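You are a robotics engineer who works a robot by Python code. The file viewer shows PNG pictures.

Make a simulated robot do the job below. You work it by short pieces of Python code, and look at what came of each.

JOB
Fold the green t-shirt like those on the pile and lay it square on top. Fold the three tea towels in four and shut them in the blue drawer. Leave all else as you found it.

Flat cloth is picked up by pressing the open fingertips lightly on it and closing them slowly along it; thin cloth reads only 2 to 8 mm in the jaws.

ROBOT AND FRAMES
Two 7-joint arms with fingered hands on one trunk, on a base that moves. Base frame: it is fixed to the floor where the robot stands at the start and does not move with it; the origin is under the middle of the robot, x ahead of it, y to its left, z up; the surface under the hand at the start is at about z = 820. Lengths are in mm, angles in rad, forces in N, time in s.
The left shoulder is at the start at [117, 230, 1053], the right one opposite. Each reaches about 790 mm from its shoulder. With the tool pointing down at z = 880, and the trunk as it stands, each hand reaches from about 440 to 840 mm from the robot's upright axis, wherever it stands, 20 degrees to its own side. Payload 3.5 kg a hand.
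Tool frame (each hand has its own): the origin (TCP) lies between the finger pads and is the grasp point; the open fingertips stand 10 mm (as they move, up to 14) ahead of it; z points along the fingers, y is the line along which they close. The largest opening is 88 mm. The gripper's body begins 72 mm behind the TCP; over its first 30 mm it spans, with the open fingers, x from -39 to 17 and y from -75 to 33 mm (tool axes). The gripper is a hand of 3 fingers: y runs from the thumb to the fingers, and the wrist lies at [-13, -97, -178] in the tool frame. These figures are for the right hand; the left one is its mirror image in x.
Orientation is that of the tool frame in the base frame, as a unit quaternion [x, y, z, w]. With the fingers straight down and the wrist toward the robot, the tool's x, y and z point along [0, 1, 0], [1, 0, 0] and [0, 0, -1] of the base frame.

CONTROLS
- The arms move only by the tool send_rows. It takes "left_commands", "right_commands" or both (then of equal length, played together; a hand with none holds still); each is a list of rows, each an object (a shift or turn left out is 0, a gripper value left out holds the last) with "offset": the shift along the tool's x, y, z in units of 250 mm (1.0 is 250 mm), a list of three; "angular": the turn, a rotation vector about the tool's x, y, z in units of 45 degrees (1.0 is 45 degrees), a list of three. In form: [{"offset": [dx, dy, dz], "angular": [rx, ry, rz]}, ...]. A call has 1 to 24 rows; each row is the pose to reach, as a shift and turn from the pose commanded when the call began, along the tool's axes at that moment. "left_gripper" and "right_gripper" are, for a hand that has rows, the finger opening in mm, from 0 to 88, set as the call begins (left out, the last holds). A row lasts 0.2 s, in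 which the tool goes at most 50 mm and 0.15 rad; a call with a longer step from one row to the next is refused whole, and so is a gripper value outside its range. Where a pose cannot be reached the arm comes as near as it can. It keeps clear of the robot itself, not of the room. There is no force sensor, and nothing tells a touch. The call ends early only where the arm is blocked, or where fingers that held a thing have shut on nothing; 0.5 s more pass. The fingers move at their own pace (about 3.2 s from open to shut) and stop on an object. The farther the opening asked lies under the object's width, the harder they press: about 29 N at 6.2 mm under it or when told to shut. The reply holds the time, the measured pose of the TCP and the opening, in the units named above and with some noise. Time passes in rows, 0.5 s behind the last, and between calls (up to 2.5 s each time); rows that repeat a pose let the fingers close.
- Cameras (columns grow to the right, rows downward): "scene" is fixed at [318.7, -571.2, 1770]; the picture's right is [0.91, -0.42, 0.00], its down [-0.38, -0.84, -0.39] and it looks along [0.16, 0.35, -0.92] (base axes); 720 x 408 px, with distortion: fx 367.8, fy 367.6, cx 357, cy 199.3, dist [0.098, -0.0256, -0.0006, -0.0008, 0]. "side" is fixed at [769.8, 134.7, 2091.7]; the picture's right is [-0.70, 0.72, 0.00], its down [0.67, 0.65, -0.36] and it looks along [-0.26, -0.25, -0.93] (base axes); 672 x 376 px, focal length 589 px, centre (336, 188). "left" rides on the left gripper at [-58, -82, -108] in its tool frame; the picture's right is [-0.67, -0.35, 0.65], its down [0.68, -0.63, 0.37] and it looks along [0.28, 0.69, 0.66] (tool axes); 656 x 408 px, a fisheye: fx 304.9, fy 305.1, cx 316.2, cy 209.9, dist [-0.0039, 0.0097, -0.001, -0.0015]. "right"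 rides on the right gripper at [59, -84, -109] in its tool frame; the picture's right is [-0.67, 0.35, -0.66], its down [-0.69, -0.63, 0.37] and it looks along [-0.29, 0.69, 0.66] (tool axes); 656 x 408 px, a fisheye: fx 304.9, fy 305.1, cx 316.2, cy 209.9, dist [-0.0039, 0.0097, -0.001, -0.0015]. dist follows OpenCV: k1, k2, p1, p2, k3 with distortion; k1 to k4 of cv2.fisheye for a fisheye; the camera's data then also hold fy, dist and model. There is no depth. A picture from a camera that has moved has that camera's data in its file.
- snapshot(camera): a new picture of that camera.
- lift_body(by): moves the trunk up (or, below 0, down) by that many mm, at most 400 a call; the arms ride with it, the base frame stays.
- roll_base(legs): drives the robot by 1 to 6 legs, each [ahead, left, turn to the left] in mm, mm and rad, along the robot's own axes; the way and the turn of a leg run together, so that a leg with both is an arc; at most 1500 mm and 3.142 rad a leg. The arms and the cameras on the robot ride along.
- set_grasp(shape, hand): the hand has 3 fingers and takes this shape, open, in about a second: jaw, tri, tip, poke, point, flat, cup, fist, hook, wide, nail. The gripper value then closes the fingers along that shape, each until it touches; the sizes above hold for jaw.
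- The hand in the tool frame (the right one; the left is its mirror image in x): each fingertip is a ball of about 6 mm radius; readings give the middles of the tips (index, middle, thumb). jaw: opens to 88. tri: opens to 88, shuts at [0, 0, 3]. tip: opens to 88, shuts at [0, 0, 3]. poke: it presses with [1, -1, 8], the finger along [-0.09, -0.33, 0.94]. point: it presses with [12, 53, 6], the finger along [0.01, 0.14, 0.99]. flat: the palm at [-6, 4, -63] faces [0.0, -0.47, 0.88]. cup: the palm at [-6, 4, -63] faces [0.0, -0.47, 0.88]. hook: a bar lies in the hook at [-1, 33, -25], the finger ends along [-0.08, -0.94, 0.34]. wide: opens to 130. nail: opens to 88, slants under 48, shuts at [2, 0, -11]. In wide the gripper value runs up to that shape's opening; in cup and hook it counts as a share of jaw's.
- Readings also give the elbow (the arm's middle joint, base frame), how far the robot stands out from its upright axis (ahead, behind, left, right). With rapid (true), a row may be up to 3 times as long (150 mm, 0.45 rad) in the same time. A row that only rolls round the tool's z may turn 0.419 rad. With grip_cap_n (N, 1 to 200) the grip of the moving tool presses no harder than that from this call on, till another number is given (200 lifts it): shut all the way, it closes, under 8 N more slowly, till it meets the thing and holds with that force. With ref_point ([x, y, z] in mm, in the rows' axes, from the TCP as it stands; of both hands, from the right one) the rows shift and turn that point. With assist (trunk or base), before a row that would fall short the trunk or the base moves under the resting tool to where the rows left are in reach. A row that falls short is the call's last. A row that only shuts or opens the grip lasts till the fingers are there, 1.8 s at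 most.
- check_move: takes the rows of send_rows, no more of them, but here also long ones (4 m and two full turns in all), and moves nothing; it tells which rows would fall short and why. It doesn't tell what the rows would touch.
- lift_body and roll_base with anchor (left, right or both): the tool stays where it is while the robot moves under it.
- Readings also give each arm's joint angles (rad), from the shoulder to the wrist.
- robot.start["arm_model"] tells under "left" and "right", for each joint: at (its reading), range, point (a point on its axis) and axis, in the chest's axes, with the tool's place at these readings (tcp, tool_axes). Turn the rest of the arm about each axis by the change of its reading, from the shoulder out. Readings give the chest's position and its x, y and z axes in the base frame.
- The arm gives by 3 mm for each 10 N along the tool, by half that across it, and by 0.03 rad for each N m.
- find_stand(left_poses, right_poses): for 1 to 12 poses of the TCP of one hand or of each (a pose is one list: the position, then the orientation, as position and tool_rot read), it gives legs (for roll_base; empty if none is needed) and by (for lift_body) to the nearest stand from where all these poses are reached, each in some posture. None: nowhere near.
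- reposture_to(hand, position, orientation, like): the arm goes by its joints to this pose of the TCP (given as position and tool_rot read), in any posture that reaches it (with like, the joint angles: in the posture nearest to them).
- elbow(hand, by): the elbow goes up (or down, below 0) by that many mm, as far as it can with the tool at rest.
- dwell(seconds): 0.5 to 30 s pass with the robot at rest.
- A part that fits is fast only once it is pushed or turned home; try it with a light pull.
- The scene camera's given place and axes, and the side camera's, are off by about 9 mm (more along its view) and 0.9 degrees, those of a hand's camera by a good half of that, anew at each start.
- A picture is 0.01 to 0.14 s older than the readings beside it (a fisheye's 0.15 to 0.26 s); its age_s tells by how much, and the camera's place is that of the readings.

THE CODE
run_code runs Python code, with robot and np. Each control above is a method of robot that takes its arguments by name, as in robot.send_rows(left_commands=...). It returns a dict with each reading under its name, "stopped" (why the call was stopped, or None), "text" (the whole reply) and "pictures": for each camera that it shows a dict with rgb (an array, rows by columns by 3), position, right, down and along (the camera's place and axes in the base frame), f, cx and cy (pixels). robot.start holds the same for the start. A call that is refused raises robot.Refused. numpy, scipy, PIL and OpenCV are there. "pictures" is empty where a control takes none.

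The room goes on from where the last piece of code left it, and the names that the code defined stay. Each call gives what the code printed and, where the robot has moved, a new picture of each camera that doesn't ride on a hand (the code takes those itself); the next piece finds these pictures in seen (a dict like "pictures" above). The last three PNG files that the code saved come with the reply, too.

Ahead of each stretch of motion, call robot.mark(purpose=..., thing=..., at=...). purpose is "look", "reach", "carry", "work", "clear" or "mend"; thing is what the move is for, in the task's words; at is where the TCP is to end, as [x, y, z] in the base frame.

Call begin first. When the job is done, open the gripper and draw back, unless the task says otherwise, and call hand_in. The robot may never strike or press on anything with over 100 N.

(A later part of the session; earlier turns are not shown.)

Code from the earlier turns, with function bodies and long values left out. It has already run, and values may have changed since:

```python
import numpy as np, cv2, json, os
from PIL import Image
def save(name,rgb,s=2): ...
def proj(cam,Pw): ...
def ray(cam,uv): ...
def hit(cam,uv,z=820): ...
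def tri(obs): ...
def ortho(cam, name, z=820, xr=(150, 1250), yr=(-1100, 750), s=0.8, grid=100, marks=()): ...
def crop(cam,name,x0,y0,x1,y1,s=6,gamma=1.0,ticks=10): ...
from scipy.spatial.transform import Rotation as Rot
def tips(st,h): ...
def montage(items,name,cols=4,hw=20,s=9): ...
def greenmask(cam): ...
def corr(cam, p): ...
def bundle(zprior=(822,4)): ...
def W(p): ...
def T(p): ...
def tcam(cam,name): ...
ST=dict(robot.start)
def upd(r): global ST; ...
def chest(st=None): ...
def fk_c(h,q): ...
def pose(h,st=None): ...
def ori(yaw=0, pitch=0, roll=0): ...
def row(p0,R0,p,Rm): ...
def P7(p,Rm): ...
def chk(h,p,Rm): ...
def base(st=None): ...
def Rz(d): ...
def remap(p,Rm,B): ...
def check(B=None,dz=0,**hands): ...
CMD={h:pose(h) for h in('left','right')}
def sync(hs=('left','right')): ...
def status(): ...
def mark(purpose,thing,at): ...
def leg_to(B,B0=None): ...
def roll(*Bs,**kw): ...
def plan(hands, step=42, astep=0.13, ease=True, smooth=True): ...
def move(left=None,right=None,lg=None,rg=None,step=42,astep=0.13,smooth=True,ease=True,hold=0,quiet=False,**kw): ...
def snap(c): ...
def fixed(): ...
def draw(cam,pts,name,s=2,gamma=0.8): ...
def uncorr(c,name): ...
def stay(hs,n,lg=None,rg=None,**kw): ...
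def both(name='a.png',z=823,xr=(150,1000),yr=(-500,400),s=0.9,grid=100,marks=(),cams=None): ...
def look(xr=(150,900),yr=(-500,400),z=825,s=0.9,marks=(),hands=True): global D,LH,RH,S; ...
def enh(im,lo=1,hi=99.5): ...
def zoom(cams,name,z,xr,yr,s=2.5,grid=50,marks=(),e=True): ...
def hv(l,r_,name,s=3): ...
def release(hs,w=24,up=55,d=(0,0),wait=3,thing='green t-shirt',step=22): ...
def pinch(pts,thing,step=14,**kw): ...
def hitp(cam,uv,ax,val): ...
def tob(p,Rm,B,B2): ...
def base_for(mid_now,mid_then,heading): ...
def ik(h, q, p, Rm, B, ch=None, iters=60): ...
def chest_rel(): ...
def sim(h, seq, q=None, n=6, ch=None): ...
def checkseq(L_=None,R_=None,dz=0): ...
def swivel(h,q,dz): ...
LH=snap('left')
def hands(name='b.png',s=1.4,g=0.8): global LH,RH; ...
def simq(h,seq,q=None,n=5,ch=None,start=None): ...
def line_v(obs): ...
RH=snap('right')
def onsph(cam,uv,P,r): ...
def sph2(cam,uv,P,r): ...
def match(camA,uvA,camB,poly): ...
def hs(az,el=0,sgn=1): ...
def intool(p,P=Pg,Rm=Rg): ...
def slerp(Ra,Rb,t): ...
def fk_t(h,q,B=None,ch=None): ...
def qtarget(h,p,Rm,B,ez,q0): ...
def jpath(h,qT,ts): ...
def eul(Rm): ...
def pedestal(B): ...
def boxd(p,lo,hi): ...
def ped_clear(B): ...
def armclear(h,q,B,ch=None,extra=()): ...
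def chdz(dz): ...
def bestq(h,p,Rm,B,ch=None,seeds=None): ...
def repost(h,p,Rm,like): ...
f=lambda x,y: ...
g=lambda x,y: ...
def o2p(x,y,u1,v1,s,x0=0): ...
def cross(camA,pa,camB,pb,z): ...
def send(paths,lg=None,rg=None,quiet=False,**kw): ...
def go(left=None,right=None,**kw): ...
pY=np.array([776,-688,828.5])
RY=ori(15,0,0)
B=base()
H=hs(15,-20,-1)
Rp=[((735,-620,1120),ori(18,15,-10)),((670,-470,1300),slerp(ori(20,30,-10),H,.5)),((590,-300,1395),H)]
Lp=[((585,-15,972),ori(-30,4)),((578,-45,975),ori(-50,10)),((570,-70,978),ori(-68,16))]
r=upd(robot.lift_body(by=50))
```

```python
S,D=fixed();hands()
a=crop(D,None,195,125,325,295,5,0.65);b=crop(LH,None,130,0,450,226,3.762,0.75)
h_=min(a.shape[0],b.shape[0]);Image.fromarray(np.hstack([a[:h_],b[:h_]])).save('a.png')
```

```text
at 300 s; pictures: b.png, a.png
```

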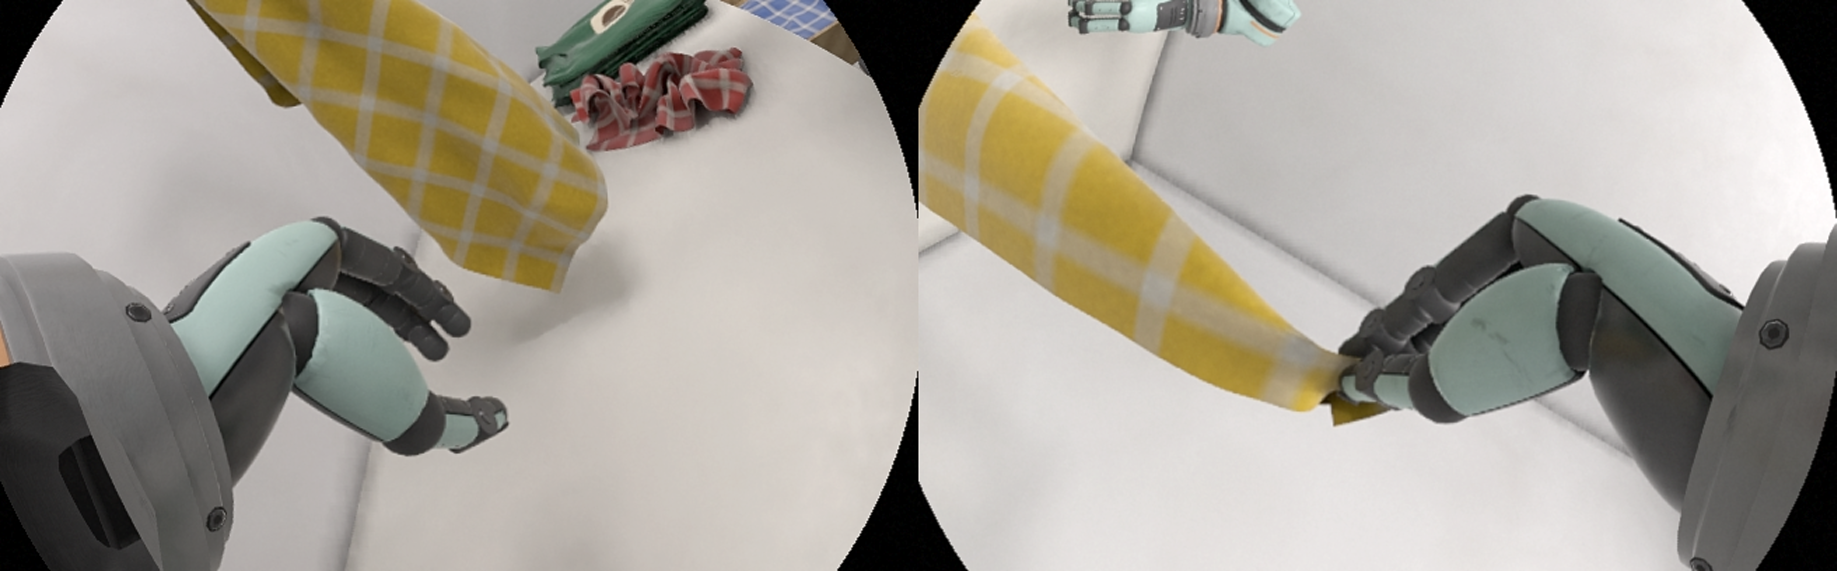

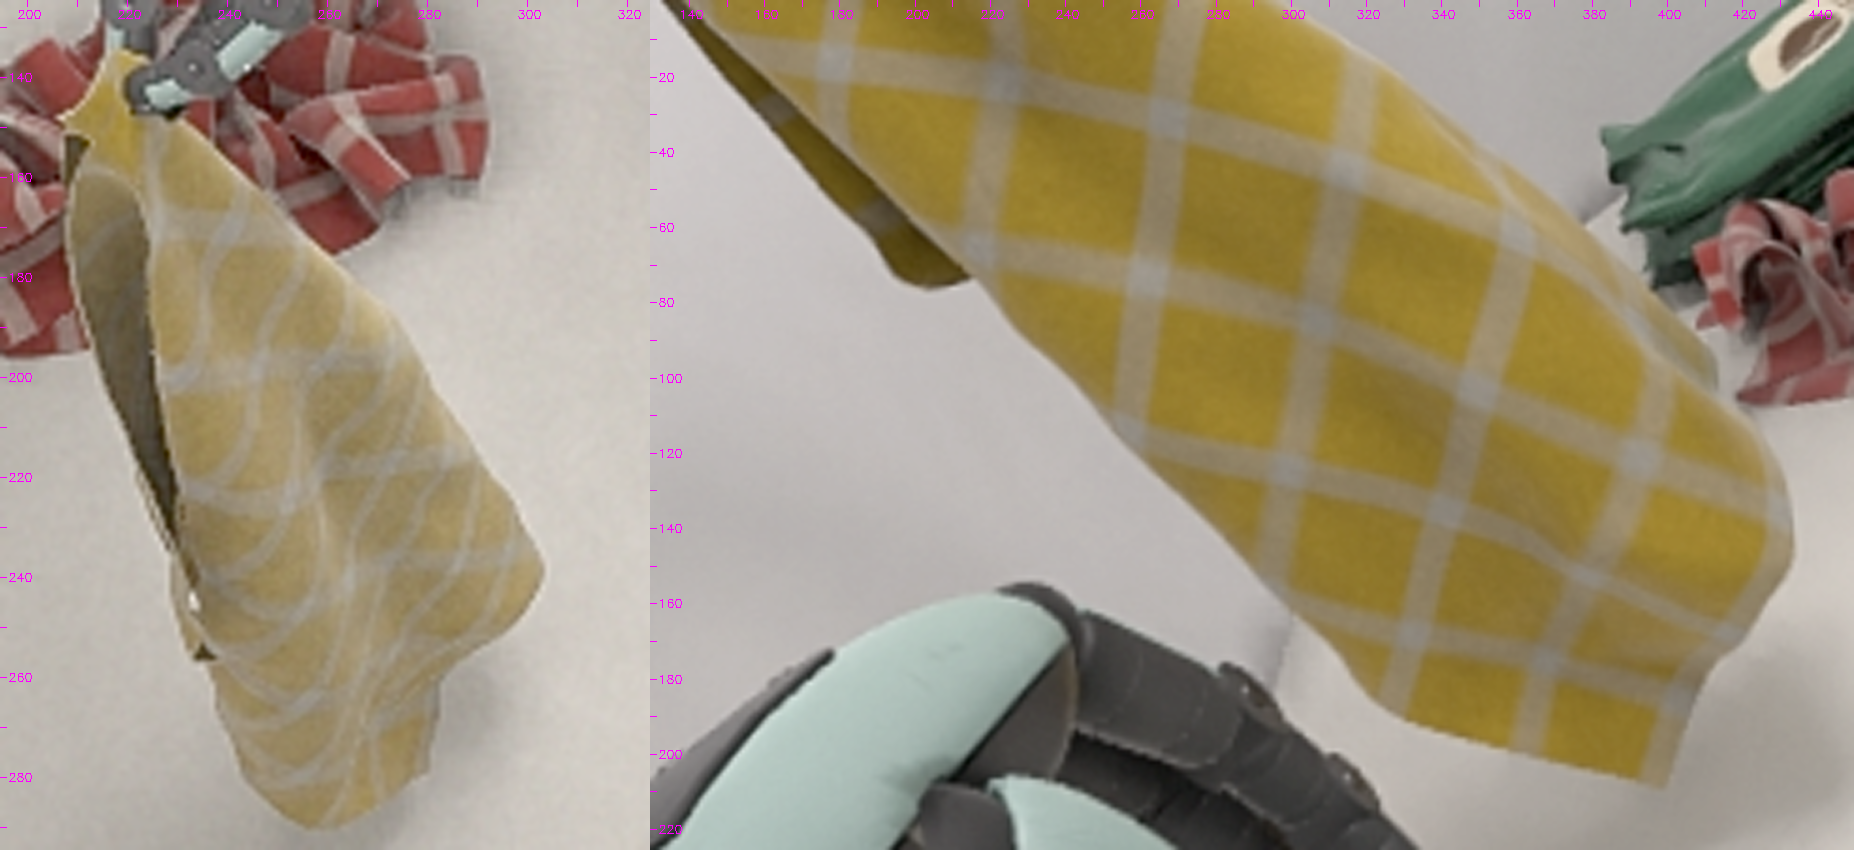

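```python
B=base();ch0=chest_rel();res=[]
qR0=np.array(ST['right_joint angles']);qL0=np.array(ST['left_joint angles'])
for yaw in (-55,-70,-85):
  for pit in (55,75):
    for u in (420,480,540):
      for v in (-330,-390,-450):
        P=np.array([u,v,1465.]);Rr=ori(yaw,pit,0)
        mid=(B,(560,-400,1440),ori(0,60,0))
        r=simq('right',[mid,(B,P,Rr)],n=5)
        if r['E']>3: continue
        az=yaw+93-15;C=P+[0,0,-450]+35*np.array([np.cos(np.radians(yaw-110)),np.sin(np.radians(yaw-110)),0])
        e,q,pts=bestq('left',C,hs(az,8,-1),B,seeds=([1.4,.5,-.6,1.2,2,-.6,.6],[1.3,.3,-.6,1.2,1.2,-1,1.2]))
        res.append((yaw,pit,u,v,round(r['M'],2),r['q'].round(1).tolist(),round(e),q.round(1).tolist()))
for x_ in res: print(x_)
```

```text
(-55, 55, 420, -330, np.float64(0.15), [2.7, -0.0, -0.2, 0.5, 0.2, -2.7, 1.6], 237, [0.7, -0.4, -0.7, 1.5, -1.3, -2.5, 3.0])
(-55, 55, 420, -390, np.float64(0.03), [2.5, 0.1, -0.2, 0.9, 0.2, -2.8, 1.5], 406, [0.8, -0.4, -0.4, 1.2, -1.3, -2.7, 3.0])
(-55, 55, 420, -450, np.float64(0.02), [2.4, 0.2, -0.2, 1.2, 0.2, -2.8, 1.4], 537, [1.1, -0.4, 0.1, 1.3, -1.4, -2.8, 3.0])
(-55, 55, 480, -390, np.float64(0.29), [2.6, 0.2, -0.3, 0.7, 0.2, -2.6, 1.5], 405, [1.1, -0.4, -0.1, 1.2, -1.2, -2.7, 3.0])
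(-55, 55, 480, -450, np.float64(0.23), [2.4, 0.3, -0.3, 1.0, 0.2, -2.6, 1.4], 570, [1.5, -0.4, 0.4, 1.5, -1.3, -2.8, 3.0])
(-55, 55, 540, -450, np.float64(0.45), [2.5, 0.3, -0.4, 0.7, 0.2, -2.3, 1.4], 520, [1.6, -0.4, 0.5, 1.2, -1.3, -2.7, 3.0])
(-55, 75, 420, -330, np.float64(0.24), [2.4, 0.1, -0.5, 1.1, 0.1, -2.6, 1.4], 237, [0.7, -0.4, -0.7, 1.5, -1.3, -2.5, 3.0])
(-55, 75, 420, -390, np.float64(0.22), [2.4, 0.3, -0.5, 1.3, 0.2, -2.6, 1.3], 406, [0.8, -0.4, -0.4, 1.2, -1.3, -2.7, 3.0])
(-55, 75, 420, -450, np.float64(0.23), [2.3, 0.4, -0.5, 1.5, 0.2, -2.6, 1.2], 537, [1.1, -0.4, 0.1, 1.3, -1.4, -2.8, 3.0])
(-55, 75, 480, -330, np.float64(0.46), [2.5, 0.1, -0.6, 0.9, 0.1, -2.4, 1.4], 250, [0.9, -0.4, -0.5, 1.3, -1.2, -2.4, 3.0])
(-55, 75, 480, -390, np.float64(0.41), [2.3, 0.3, -0.6, 1.2, 0.1, -2.4, 1.3], 405, [1.1, -0.4, -0.1, 1.2, -1.2, -2.7, 3.0])
(-55, 75, 480, -450, np.float64(0.42), [2.3, 0.5, -0.5, 1.4, 0.1, -2.4, 1.2], 570, [1.5, -0.4, 0.4, 1.5, -1.3, -2.8, 3.0])
(-55, 75, 540, -330, np.float64(0.35), [2.6, 0.1, -0.7, 0.4, 0.0, -2.1, 1.5], 267, [1.1, -0.4, -0.2, 1.2, -1.2, -2.4, 3.0])
(-55, 75, 540, -390, np.float64(0.59), [2.4, 0.3, -0.6, 0.9, 0.0, -2.2, 1.4], 393, [1.4, -0.4, 0.1, 1.1, -1.2, -2.6, 3.0])
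(-55, 75, 540, -450, np.float64(0.63), [2.3, 0.4, -0.6, 1.1, 0.1, -2.2, 1.3], 520, [1.6, -0.4, 0.5, 1.2, -1.3, -2.7, 3.0])
(-70, 55, 420, -390, np.float64(0.03), [2.7, 0.1, -0.2, 0.5, 0.1, -2.8, 1.7], 217, [0.6, -0.4, -0.9, 1.5, -1.2, -2.3, 3.0])
(-70, 55, 420, -450, np.float64(0.02), [2.5, 0.2, -0.3, 0.9, 0.0, -2.8, 1.4], 342, [0.7, -0.4, -0.8, 1.2, -1.2, -2.5, 3.0])
(-70, 55, 480, -450, np.float64(0.25), [2.6, 0.2, -0.4, 0.6, 0.1, -2.6, 1.5], 351, [1.0, -0.4, -0.5, 1.1, -1.1, -2.4, 3.0])
(-70, 75, 420, -330, np.float64(0.22), [2.5, 0.1, -0.6, 0.7, 0.0, -2.6, 1.5], 113, [0.6, -0.4, -1.0, 1.7, -1.2, -2.2, 3.0])
(-70, 75, 420, -390, np.float64(0.17), [2.4, 0.2, -0.6, 1.1, 0.0, -2.7, 1.3], 217, [0.6, -0.4, -0.9, 1.5, -1.2, -2.3, 3.0])
(-70, 75, 420, -450, np.float64(0.18), [2.3, 0.4, -0.6, 1.3, 0.1, -2.7, 1.2], 342, [0.7, -0.4, -0.8, 1.2, -1.2, -2.5, 3.0])
(-70, 75, 480, -390, np.float64(0.37), [2.4, 0.2, -0.6, 0.8, 0.0, -2.5, 1.4], 223, [0.8, -0.4, -0.7, 1.4, -1.1, -2.3, 3.0])
(-70, 75, 480, -450, np.float64(0.36), [2.3, 0.4, -0.6, 1.1, 0.0, -2.5, 1.3], 351, [1.0, -0.4, -0.5, 1.1, -1.1, -2.4, 3.0])
(-70, 75, 540, -450, np.float64(0.59), [2.4, 0.4, -0.7, 0.8, -0.0, -2.3, 1.4], 354, [1.3, -0.4, -0.2, 1.0, -1.1, -2.4, 3.0])
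(-85, 55, 420, -450, np.float64(0.02), [2.6, 0.2, -0.2, 0.5, -0.1, -2.8, 1.6], 195, [0.6, -0.4, -1.0, 1.5, -1.1, -2.1, 3.0])
(-85, 75, 420, -390, np.float64(0.14), [2.5, 0.2, -0.7, 0.8, -0.0, -2.7, 1.4], 95, [0.6, -0.4, -1.1, 1.7, -1.1, -2.0, 3.0])
(-85, 75, 420, -450, np.float64(0.14), [2.3, 0.4, -0.7, 1.1, -0.0, -2.7, 1.3], 195, [0.6, -0.4, -1.0, 1.5, -1.1, -2.1, 3.0])
(-85, 75, 480, -450, np.float64(0.33), [2.4, 0.3, -0.7, 0.8, -0.1, -2.5, 1.4], 196, [0.8, -0.4, -0.8, 1.4, -1.1, -2.1, 3.0])
at 300 s; pictures: none, as the robot has not moved
```

```python
for C in [(480,-400,1010),(470,-330,1010),(420,-330,1010),(520,-280,1010)]:
  for az in (-40,-20,0,20):
    e,q,pts=bestq('left',C,hs(az,5,-1),B,seeds=([1.4,.4,-.7,1.3,2,.8,.6],[1.3,.3,-.6,1.4,1.8,1.5,.3],[1.6,.5,-1.0,1.4,2.4,1.2,0.3]))
    print(C,az,round(e),q.round(2),pts[3].round(0),pts[5].round(0),'|',check(left=[((540,-200,1010),hs(-60,0,-1)),(np.array(C,float),hs(az,5,-1))])[:90])
```

```text
(480, -400, 1010) -40 0 [ 1.03 -0.02 -0.96  2.    1.67  1.9  -1.23] [ 280. -126.  818.] [ 278. -363.  981.] | every row is in reach
(480, -400, 1010) -20 0 [ 0.95 -0.32 -0.89  1.72  1.18  2.02 -1.33] [ 232. -202.  817.] [ 277. -434.  981.] | every row is in reach
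(480, -400, 1010) 0 0 [ 1.25 -0.38 -0.9   1.35  0.58  2.84 -1.79] [ 268. -236.  876.] [ 301. -501.  981.] | left hand would fall short: row 2 (row 2: the arm would meet the robot's body; short by 14
(480, -400, 1010) 20 173 [ 1.3  -0.38 -0.45  0.94  0.01  2.84 -1.79] [ 283. -233.  890.] [ 455. -457.  944.] | left hand would fall short: row 2 (row 2: the arm would meet the robot's body; short by 44
(470, -330, 1010) -40 0 [ 0.95  0.16 -0.92  2.26  1.72  1.93 -1.3 ] [275. -66. 804.] [ 268. -293.  981.] | every row is in reach
(470, -330, 1010) -20 0 [ 0.84 -0.17 -0.89  2.01  1.23  1.99 -1.44] [ 225. -155.  788.] [ 267. -364.  981.] | every row is in reach
(470, -330, 1010) 0 0 [ 1.1  -0.22 -0.93  1.71  0.57  2.76 -1.89] [ 270. -184.  836.] [ 291. -431.  981.] | every row is in reach
(470, -330, 1010) 20 47 [ 1.1  -0.38 -0.68  1.32  0.12  2.84 -1.92] [ 253. -224.  849.] [ 365. -464.  961.] | left hand would fall short: row 2 (row 2: the arm would meet the robot's body; short by 18
(420, -330, 1010) -40 0 [ 1.01  0.17 -1.09  2.37  1.46  2.25 -1.48] [286. -69. 814.] [ 218. -293.  981.] | every row is in reach
(420, -330, 1010) -20 0 [ 0.69 -0.24 -1.01  2.11  1.08  1.98 -1.51] [ 182. -169.  773.] [ 217. -364.  981.] | every row is in reach
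(420, -330, 1010) 0 0 [ 0.94 -0.31 -1.    1.81  0.46  2.66 -1.91] [ 228. -199.  812.] [ 241. -431.  981.] | left hand would fall short: row 2 (row 2: the arm would meet the robot's body; short by 5.
(420, -330, 1010) 20 64 [ 0.95 -0.38 -0.8   1.46 -0.04  2.84 -2.03] [ 225. -217.  822.] [ 322. -459.  944.] | left hand would fall short: row 2 (row 2: the arm would meet the robot's body; short by 30
(520, -280, 1010) -40 0 [ 1.2   0.57 -1.01  2.26  1.98  2.01 -0.98] [333.  30. 892.] [ 318. -243.  981.] | every row is in reach
(520, -280, 1010) -20 0 [ 0.93  0.05 -0.79  2.06  1.45  1.99 -1.38] [266. -97. 800.] [ 317. -314.  981.] | every row is in reach
(520, -280, 1010) 0 0 [ 1.02 -0.13 -0.77  1.77  0.95  2.33 -1.55] [ 270. -154.  820.] [ 341. -381.  981.] | every row is in reach
(520, -280, 1010) 20 0 [ 1.17 -0.27 -0.68  1.4   0.34  2.84 -1.89] [ 281. -200.  857.] [ 387. -436.  981.] | every row is in reach
at 303 s; pictures: scene, side
```

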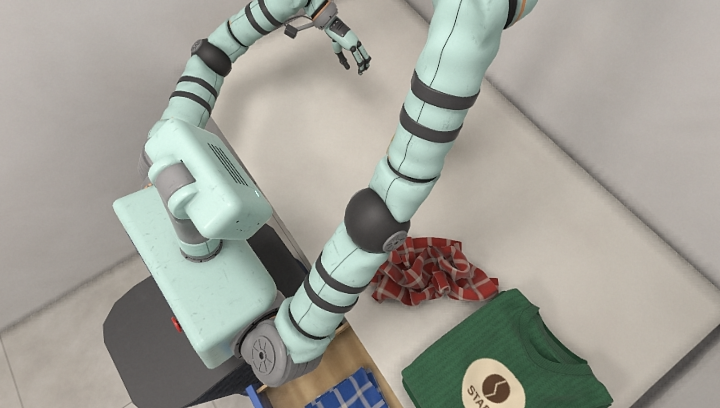

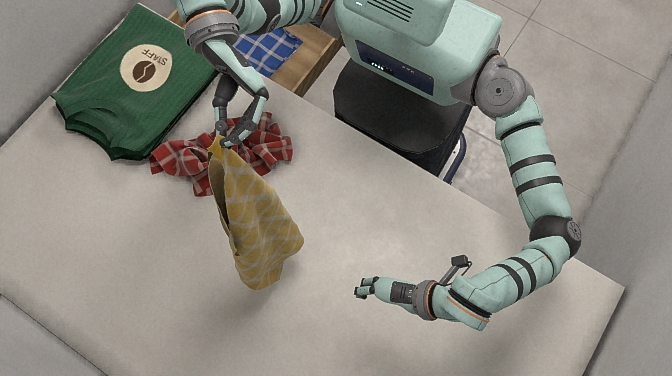

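```python
def rollz(Rm,deg): return Rm@Rot.from_euler('z',deg,degrees=True).as_matrix()
Hc=CMD['right'][1];print(Hc.round(2))
for az,el in [(25,5),(35,12)]:
    PU=rollz(hs(az,el,-1),-85);print(PU.round(2))
    if PU[2,1]>0: PU=rollz(hs(az,el,-1),85);print(PU.round(2))
    Rp=[((590,-300,1445),slerp(Hc,PU,.5)),((585,-300,1450),PU)]
    sim('right',[(B,p,R) for p,R in Rp],n=8);print(check(right=Rp))
```

```text
[[-0.33 -0.26  0.91]
 [-0.09  0.97  0.24]
 [-0.94 -0.   -0.35]]
[[ 0.43  0.04  0.9 ]
 [-0.9   0.12  0.42]
 [-0.09 -0.99  0.09]]
r [ 590 -300 1445] e=3 elbow [ 277. -467. 1305.] v -485..-467 zmin 1277 wrist [ 439. -410. 1536.] [ 2.72  0.43 -0.2   0.16  1.53 -1.85 -1.77]
r [ 585 -300 1450] e=0 elbow [ 300. -470. 1287.] v -470..-457 zmin 1287 wrist [ 413. -377. 1535.] [ 2.6   0.45 -0.36  0.52  1.55 -2.06 -2.18]
right hand would fall short: row 1, 2 (row 1: the arm is stretched; short by 4.0 mm and 0.384 rad; another posture of the arm reaches the last pose
[[ 0.59  0.12  0.8 ]
 [-0.81  0.19  0.56]
 [-0.09 -0.97  0.21]]
r [ 590 -300 1445] e=0 elbow [ 325. -486. 1266.] v -488..-485 zmin 1266 wrist [ 441. -422. 1521.] [ 2.49  0.46 -0.1   0.6   1.57 -1.94 -1.62]
r [ 585 -300 1450] e=0 elbow [ 342. -493. 1248.] v -493..-486 zmin 1248 wrist [ 421. -411. 1511.] [ 2.41  0.48 -0.17  0.82  1.54 -2.05 -2.23]
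every row is in reach
at 303 s; pictures: scene, side
```

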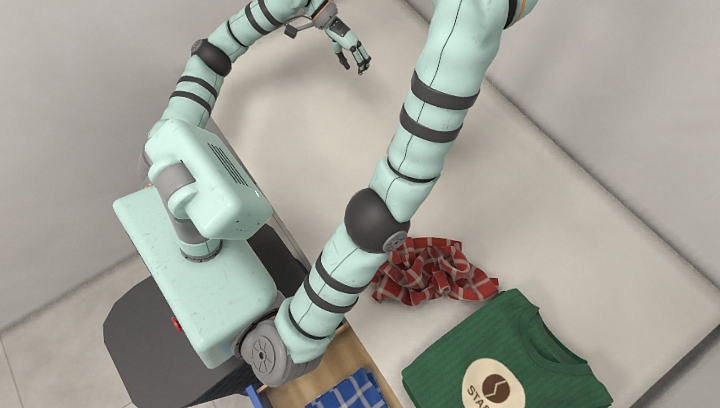

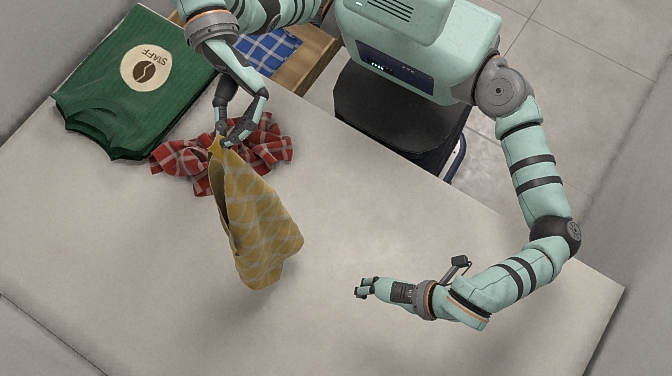

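```python
PU=rollz(hs(40,6,-1),-90)
Rp=[((580,-300,1445),slerp(Hc,PU,.5)),((570,-295,1450),PU)]
mark('work','yellow tea towel',Rp[-1][0])
go(right=Rp,astep=0.14)
upd(robot.dwell(seconds=2))
S,D=fixed();hands()
```

```text
rows 14
t=305.9 base=[ -20.3 -302.9    2.5] stopped=None
 l p=[ 570.6  -69.2 1026.2] err=[-1.7 -0.1  2.2] rot_err=0.004 w=31.3 elbow=[ 294.  154. 1029.] q=[ 1.37  1.13 -0.44  1.45  2.43 -1.64 -0.11]
 r p=[ 566.8 -294.9 1451.7] err=[-3.2  0.1  1.7] rot_err=0.003 w=0.0 elbow=[ 318. -481. 1270.] q=[ 2.51  0.44 -0.13  0.67  1.6  -2.19 -2.3 ]
at 309 s; pictures: scene, side, b.png
```

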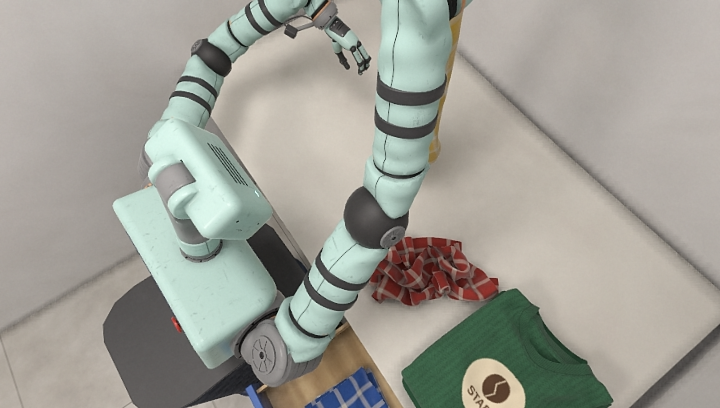

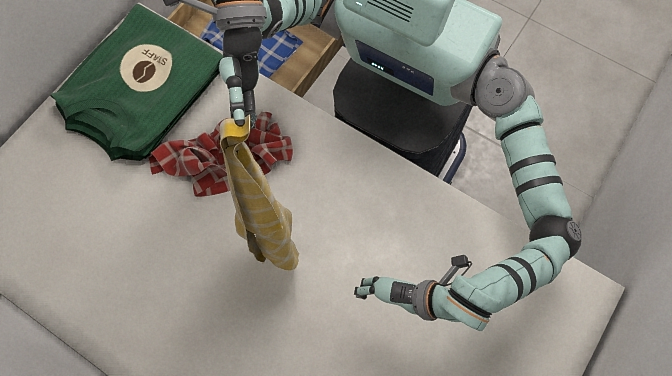

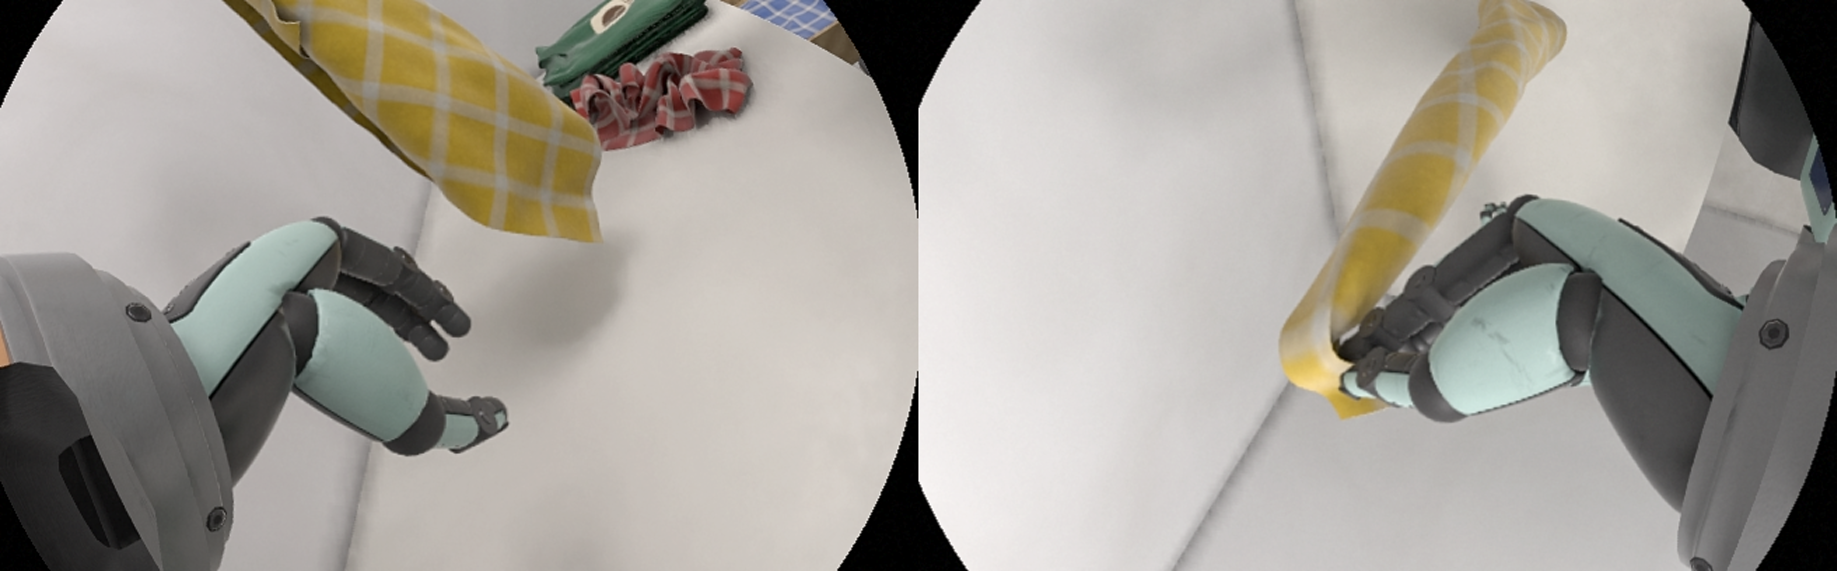

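```python
S,D=fixed();hands()
a=crop(D,None,205,110,315,280,5,0.6);b=crop(LH,None,150,0,450,200,4.25,0.7)
h_=min(a.shape[0],b.shape[0]);Image.fromarray(np.hstack([a[:h_],b[:h_]])).save('a.png')
crop(RH,'c.png',240,0,480,310,3.2,0.8);
```

```text
at 309 s; pictures: b.png, a.png, c.png
```

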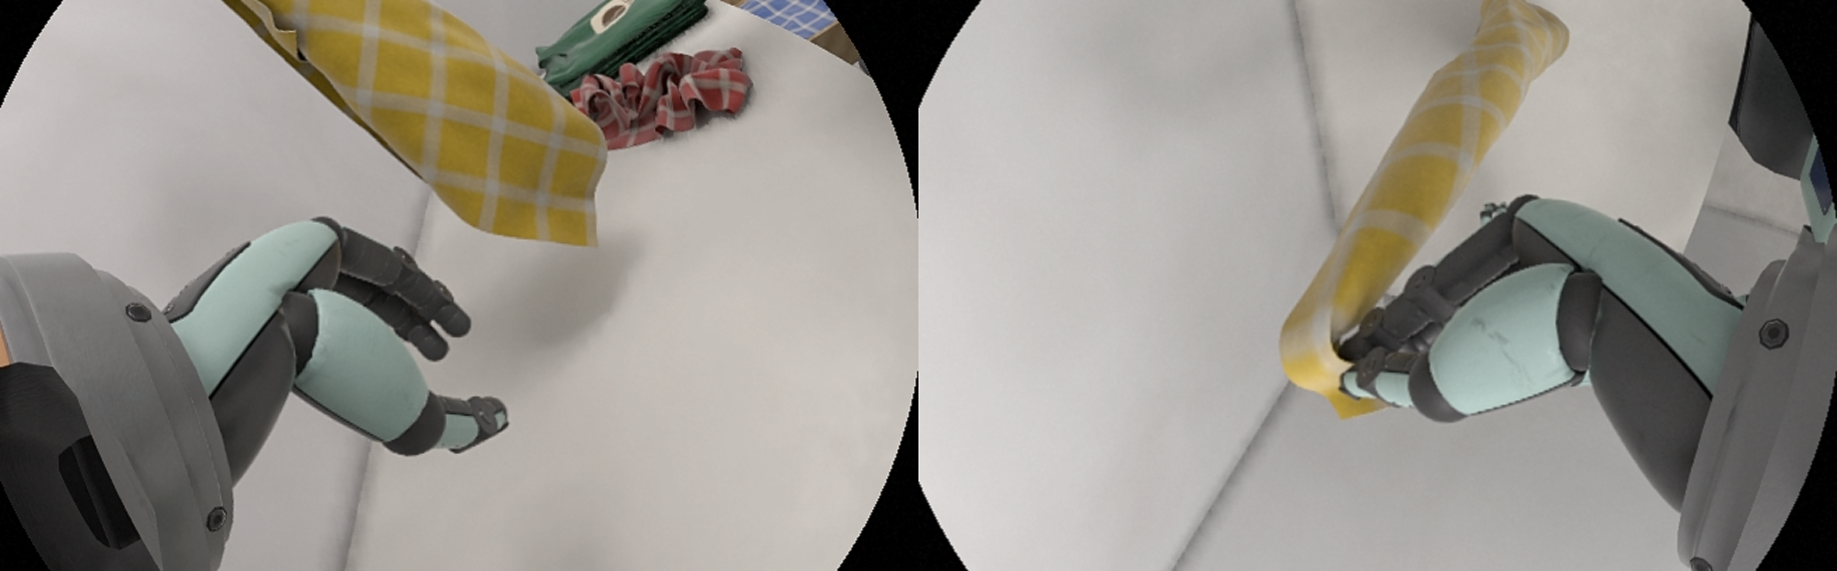

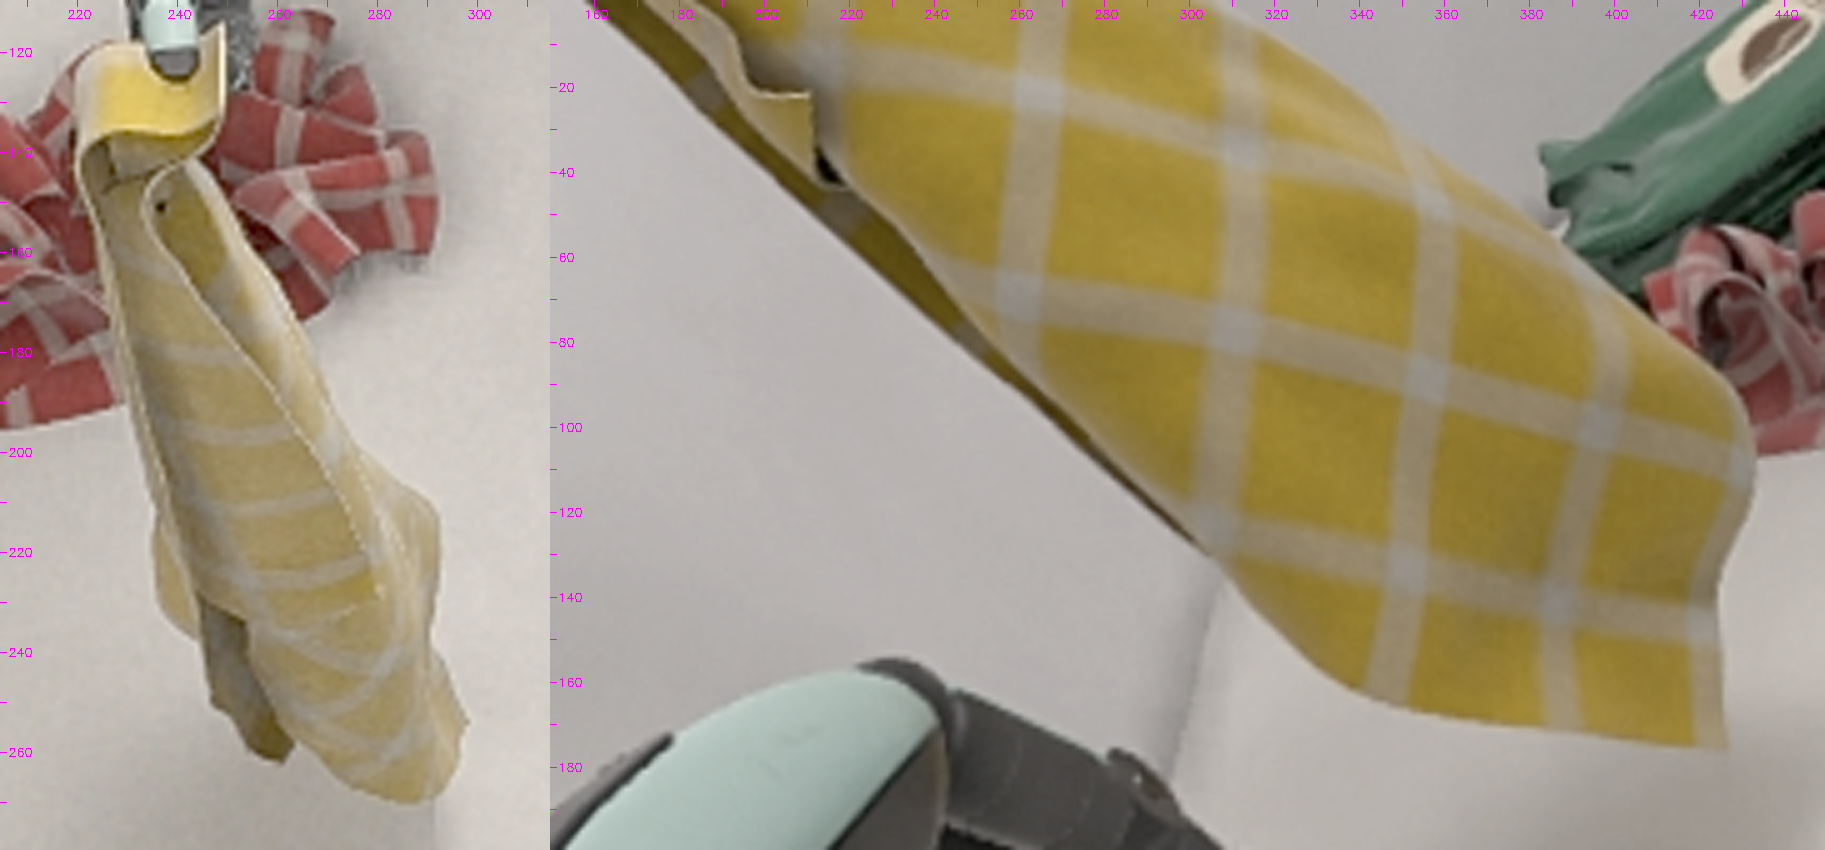

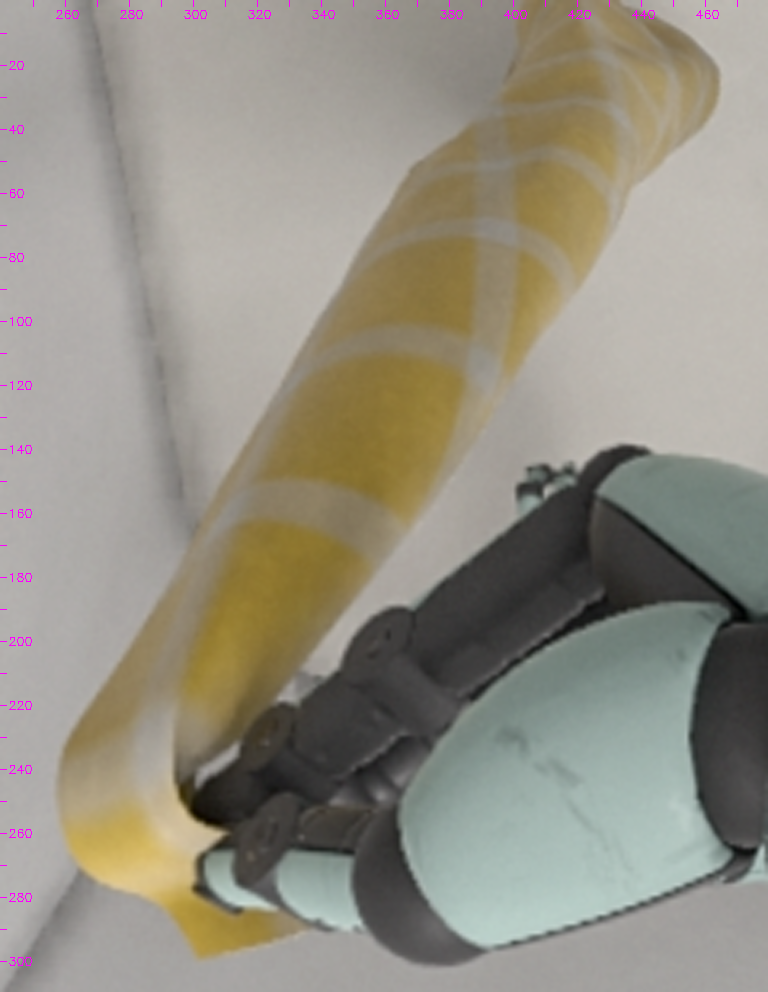

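```python
P0=pose('right')[0];print(P0)
p,e=tri([(LH,(210.5,22)),(D,(280,230))]);print('short corner',p.round(0),e,np.linalg.norm(p-P0))
p,e=tri([(LH,(426,175)),(D,(298,254))]);print('diag',p.round(0),e,np.linalg.norm(p-P0))
shortedge=[(233,152),(240,165),(256,183),(268,200),(276,216),(280,230)]
for uv in [(190,3),(194,12),(198,21),(204,22)]: print(uv,match(LH,uv,D,shortedge))
for uv in [(211,30),(212,42),(218,43)]: print('far hem',uv,match(LH,uv,D,[(280,230),(268,233),(256,235),(244,228)]))
longedge=[(221,145),(228,175),(236,205),(244,230),(246,249),(255,260),(262,262)]
for uv in [(170,8),(220,54),(270,97),(303,128)]: print('long',uv,match(LH,uv,D,longedge))
for uv in [(246,249),(255,260),(261,262)]: print(uv,onsph(D,uv,P0,465).round(0),proj(S,onsph(D,uv,P0,465)).round(0))
crop(S,'a.png',410,60,470,180,7,0.8);
```

```text
[ 567.02820566 -295.62344966 1451.7       ]
short corner [ 594. -248. 1173.] [1.6775857847087954, 1.6775857847087143] 283.9750877976558
diag [ 564. -256.  898.] [0.983724210776092, 0.9837242107760135] 555.2956831034394
(190, 3) (0.1, array([ 591., -252., 1202.]), array([277., 221.]))
(194, 12) (0.1, array([ 594., -248., 1192.]), array([279., 225.]))
(198, 21) (0.1, array([ 597., -244., 1183.]), array([280., 230.]))
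(204, 22) (0.1, array([ 596., -247., 1178.]), array([280., 229.]))
far hem (211, 30) (0.0, array([ 601., -253., 1170.]), array([275., 231.]))
far hem (212, 42) (0.0, array([ 622., -276., 1166.]), array([256., 235.]))
far hem (218, 43) (0.0, array([ 622., -282., 1161.]), array([254., 234.]))
long (170, 8) (0.1, array([ 627., -291., 1232.]), array([241., 220.]))
long (220, 54) (0.1, array([ 636., -292., 1153.]), array([245., 239.]))
long (270, 97) (0.1, array([ 641., -294., 1078.]), array([249., 252.]))
long (303, 128) (0.0, array([ 637., -280., 1027.]), array([260., 261.]))
(246, 249) [ 628. -326.  992.] [435. 136.]
(255, 260) [ 636. -298.  992.] [430. 127.]
(261, 262) [ 632. -287.  991.] [426. 124.]
at 309 s; pictures: a.png
```

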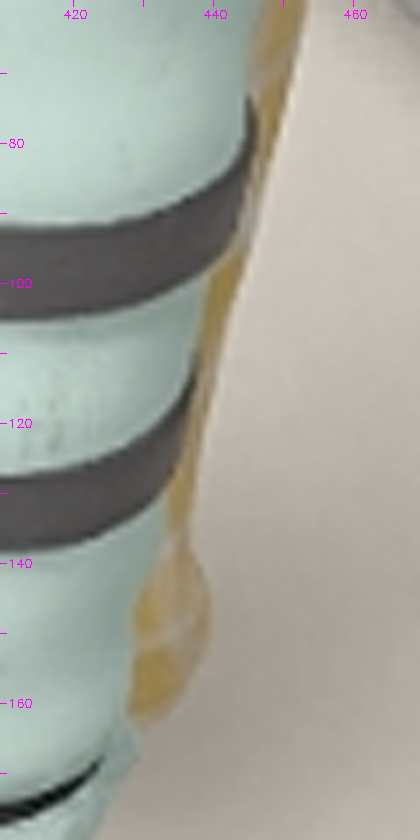

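```python
B=base()
for du in (0,-70):
  for az in (-112,):
    Rg=hs(az,6,-1);Pg=np.array([635+du,-298,1010.]);Pre=Pg-100*Rg[:,2]
    Lp=[((610+du,-120,1020),slerp(CMD['left'][1],Rg,.55)),(Pre,Rg),(Pg,Rg)]
    sim('left',[(B,p,R) for p,R in Lp],n=8);print(check(left=Lp))
sim('right',[(B,CMD['right'][0]+[-70,0,0],CMD['right'][1])]);
```

```text
l [ 610 -120 1020] e=0 elbow [ 335.  104. 1001.] v 104..148 zmin 1001 wrist [ 611.   79. 1077.] [ 1.41  0.9  -0.54  0.98  2.79 -1.61  0.27]
l [ 672. -206. 1000.] e=0 elbow [360.  29. 953.] v 29..95 zmin 953 wrist [645.  -3. 967.] [ 1.37  0.59 -0.5   0.74  2.84 -1.31  0.52]
l [ 635. -298. 1010.] e=0 elbow [352.  27. 930.] v 27..32 zmin 930 wrist [608. -95. 978.] [ 1.31  0.57 -0.59  1.12  2.65 -0.91  0.54]
every row is in reach
l [ 540 -120 1020] e=0 elbow [282. 161. 983.] v 154..161 zmin 983 wrist [ 541.   79. 1077.] [ 1.18  1.09 -0.46  1.44  2.76 -1.39  0.32]
l [ 602. -206. 1000.] e=0 elbow [311. 101. 922.] v 101..154 zmin 922 wrist [575.  -3. 967.] [ 1.14  0.8  -0.55  1.31  2.81 -0.99  0.53]
l [ 565. -298. 1010.] e=0 elbow [321.  85. 921.] v 85..100 zmin 919 wrist [538. -95. 978.] [ 1.18  0.75 -0.68  1.55  2.6  -0.63  0.56]
every row is in reach
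r [ 500. -295. 1450.] e=0 elbow [ 333. -494. 1257.] v -494..-483 zmin 1257 wrist [ 347. -409. 1531.] [ 2.44  0.49 -0.15  1.02  1.93 -2.51 -1.86]
at 309 s; pictures: scene, side
```

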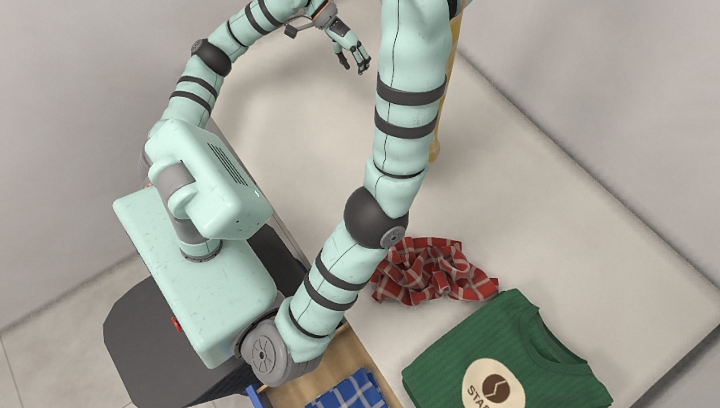

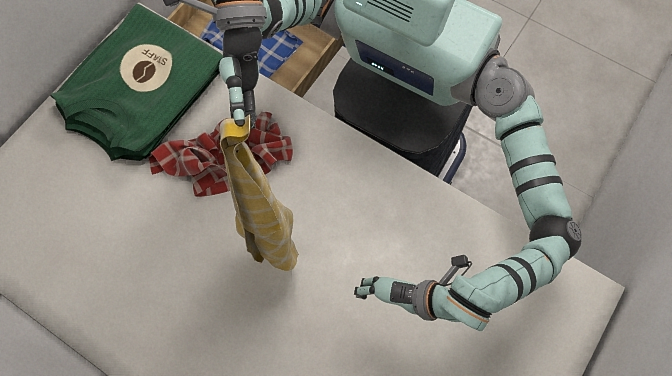

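```python
Rg=hs(-112,4,-1);Pg=np.array([637,-298,1012.]);Pre=Pg-100*Rg[:,2]
Lp=[((610,-120,1022),slerp(CMD['left'][1],Rg,.55)),(Pre,Rg)]
mark('reach','yellow tea towel',Pg)
LHa=LH
go(left=Lp,lg=30)
S,D=fixed();hands()
a=crop(LH,None,290,120,560,408,3.2,0.7);b=crop(D,None,225,215,315,290,8,0.6)
b=cv2.copyMakeBorder(b,0,a.shape[0]-b.shape[0],0,0,cv2.BORDER_CONSTANT)
Image.fromarray(np.hstack([a,b])).save('a.png')
```

```text
rows 14
t=313.1 base=[ -20.3 -302.9    2.5] stopped=None
 l p=[ 673.  -205.7 1007.7] err=[-1.4 -0.2  2.7] rot_err=0.009 w=31.3 elbow=[361.   5. 942.] q=[ 1.36  0.48 -0.15  0.77  2.47 -1.44  0.69]
 r p=[ 567.1 -296.3 1451.8] err=[-2.9 -1.3  1.8] rot_err=0.005 w=0.0 elbow=[ 317. -481. 1270.] q=[ 2.52  0.44 -0.13  0.67  1.6  -2.19 -2.3 ]
at 313 s; pictures: scene, side, b.png, a.png
```

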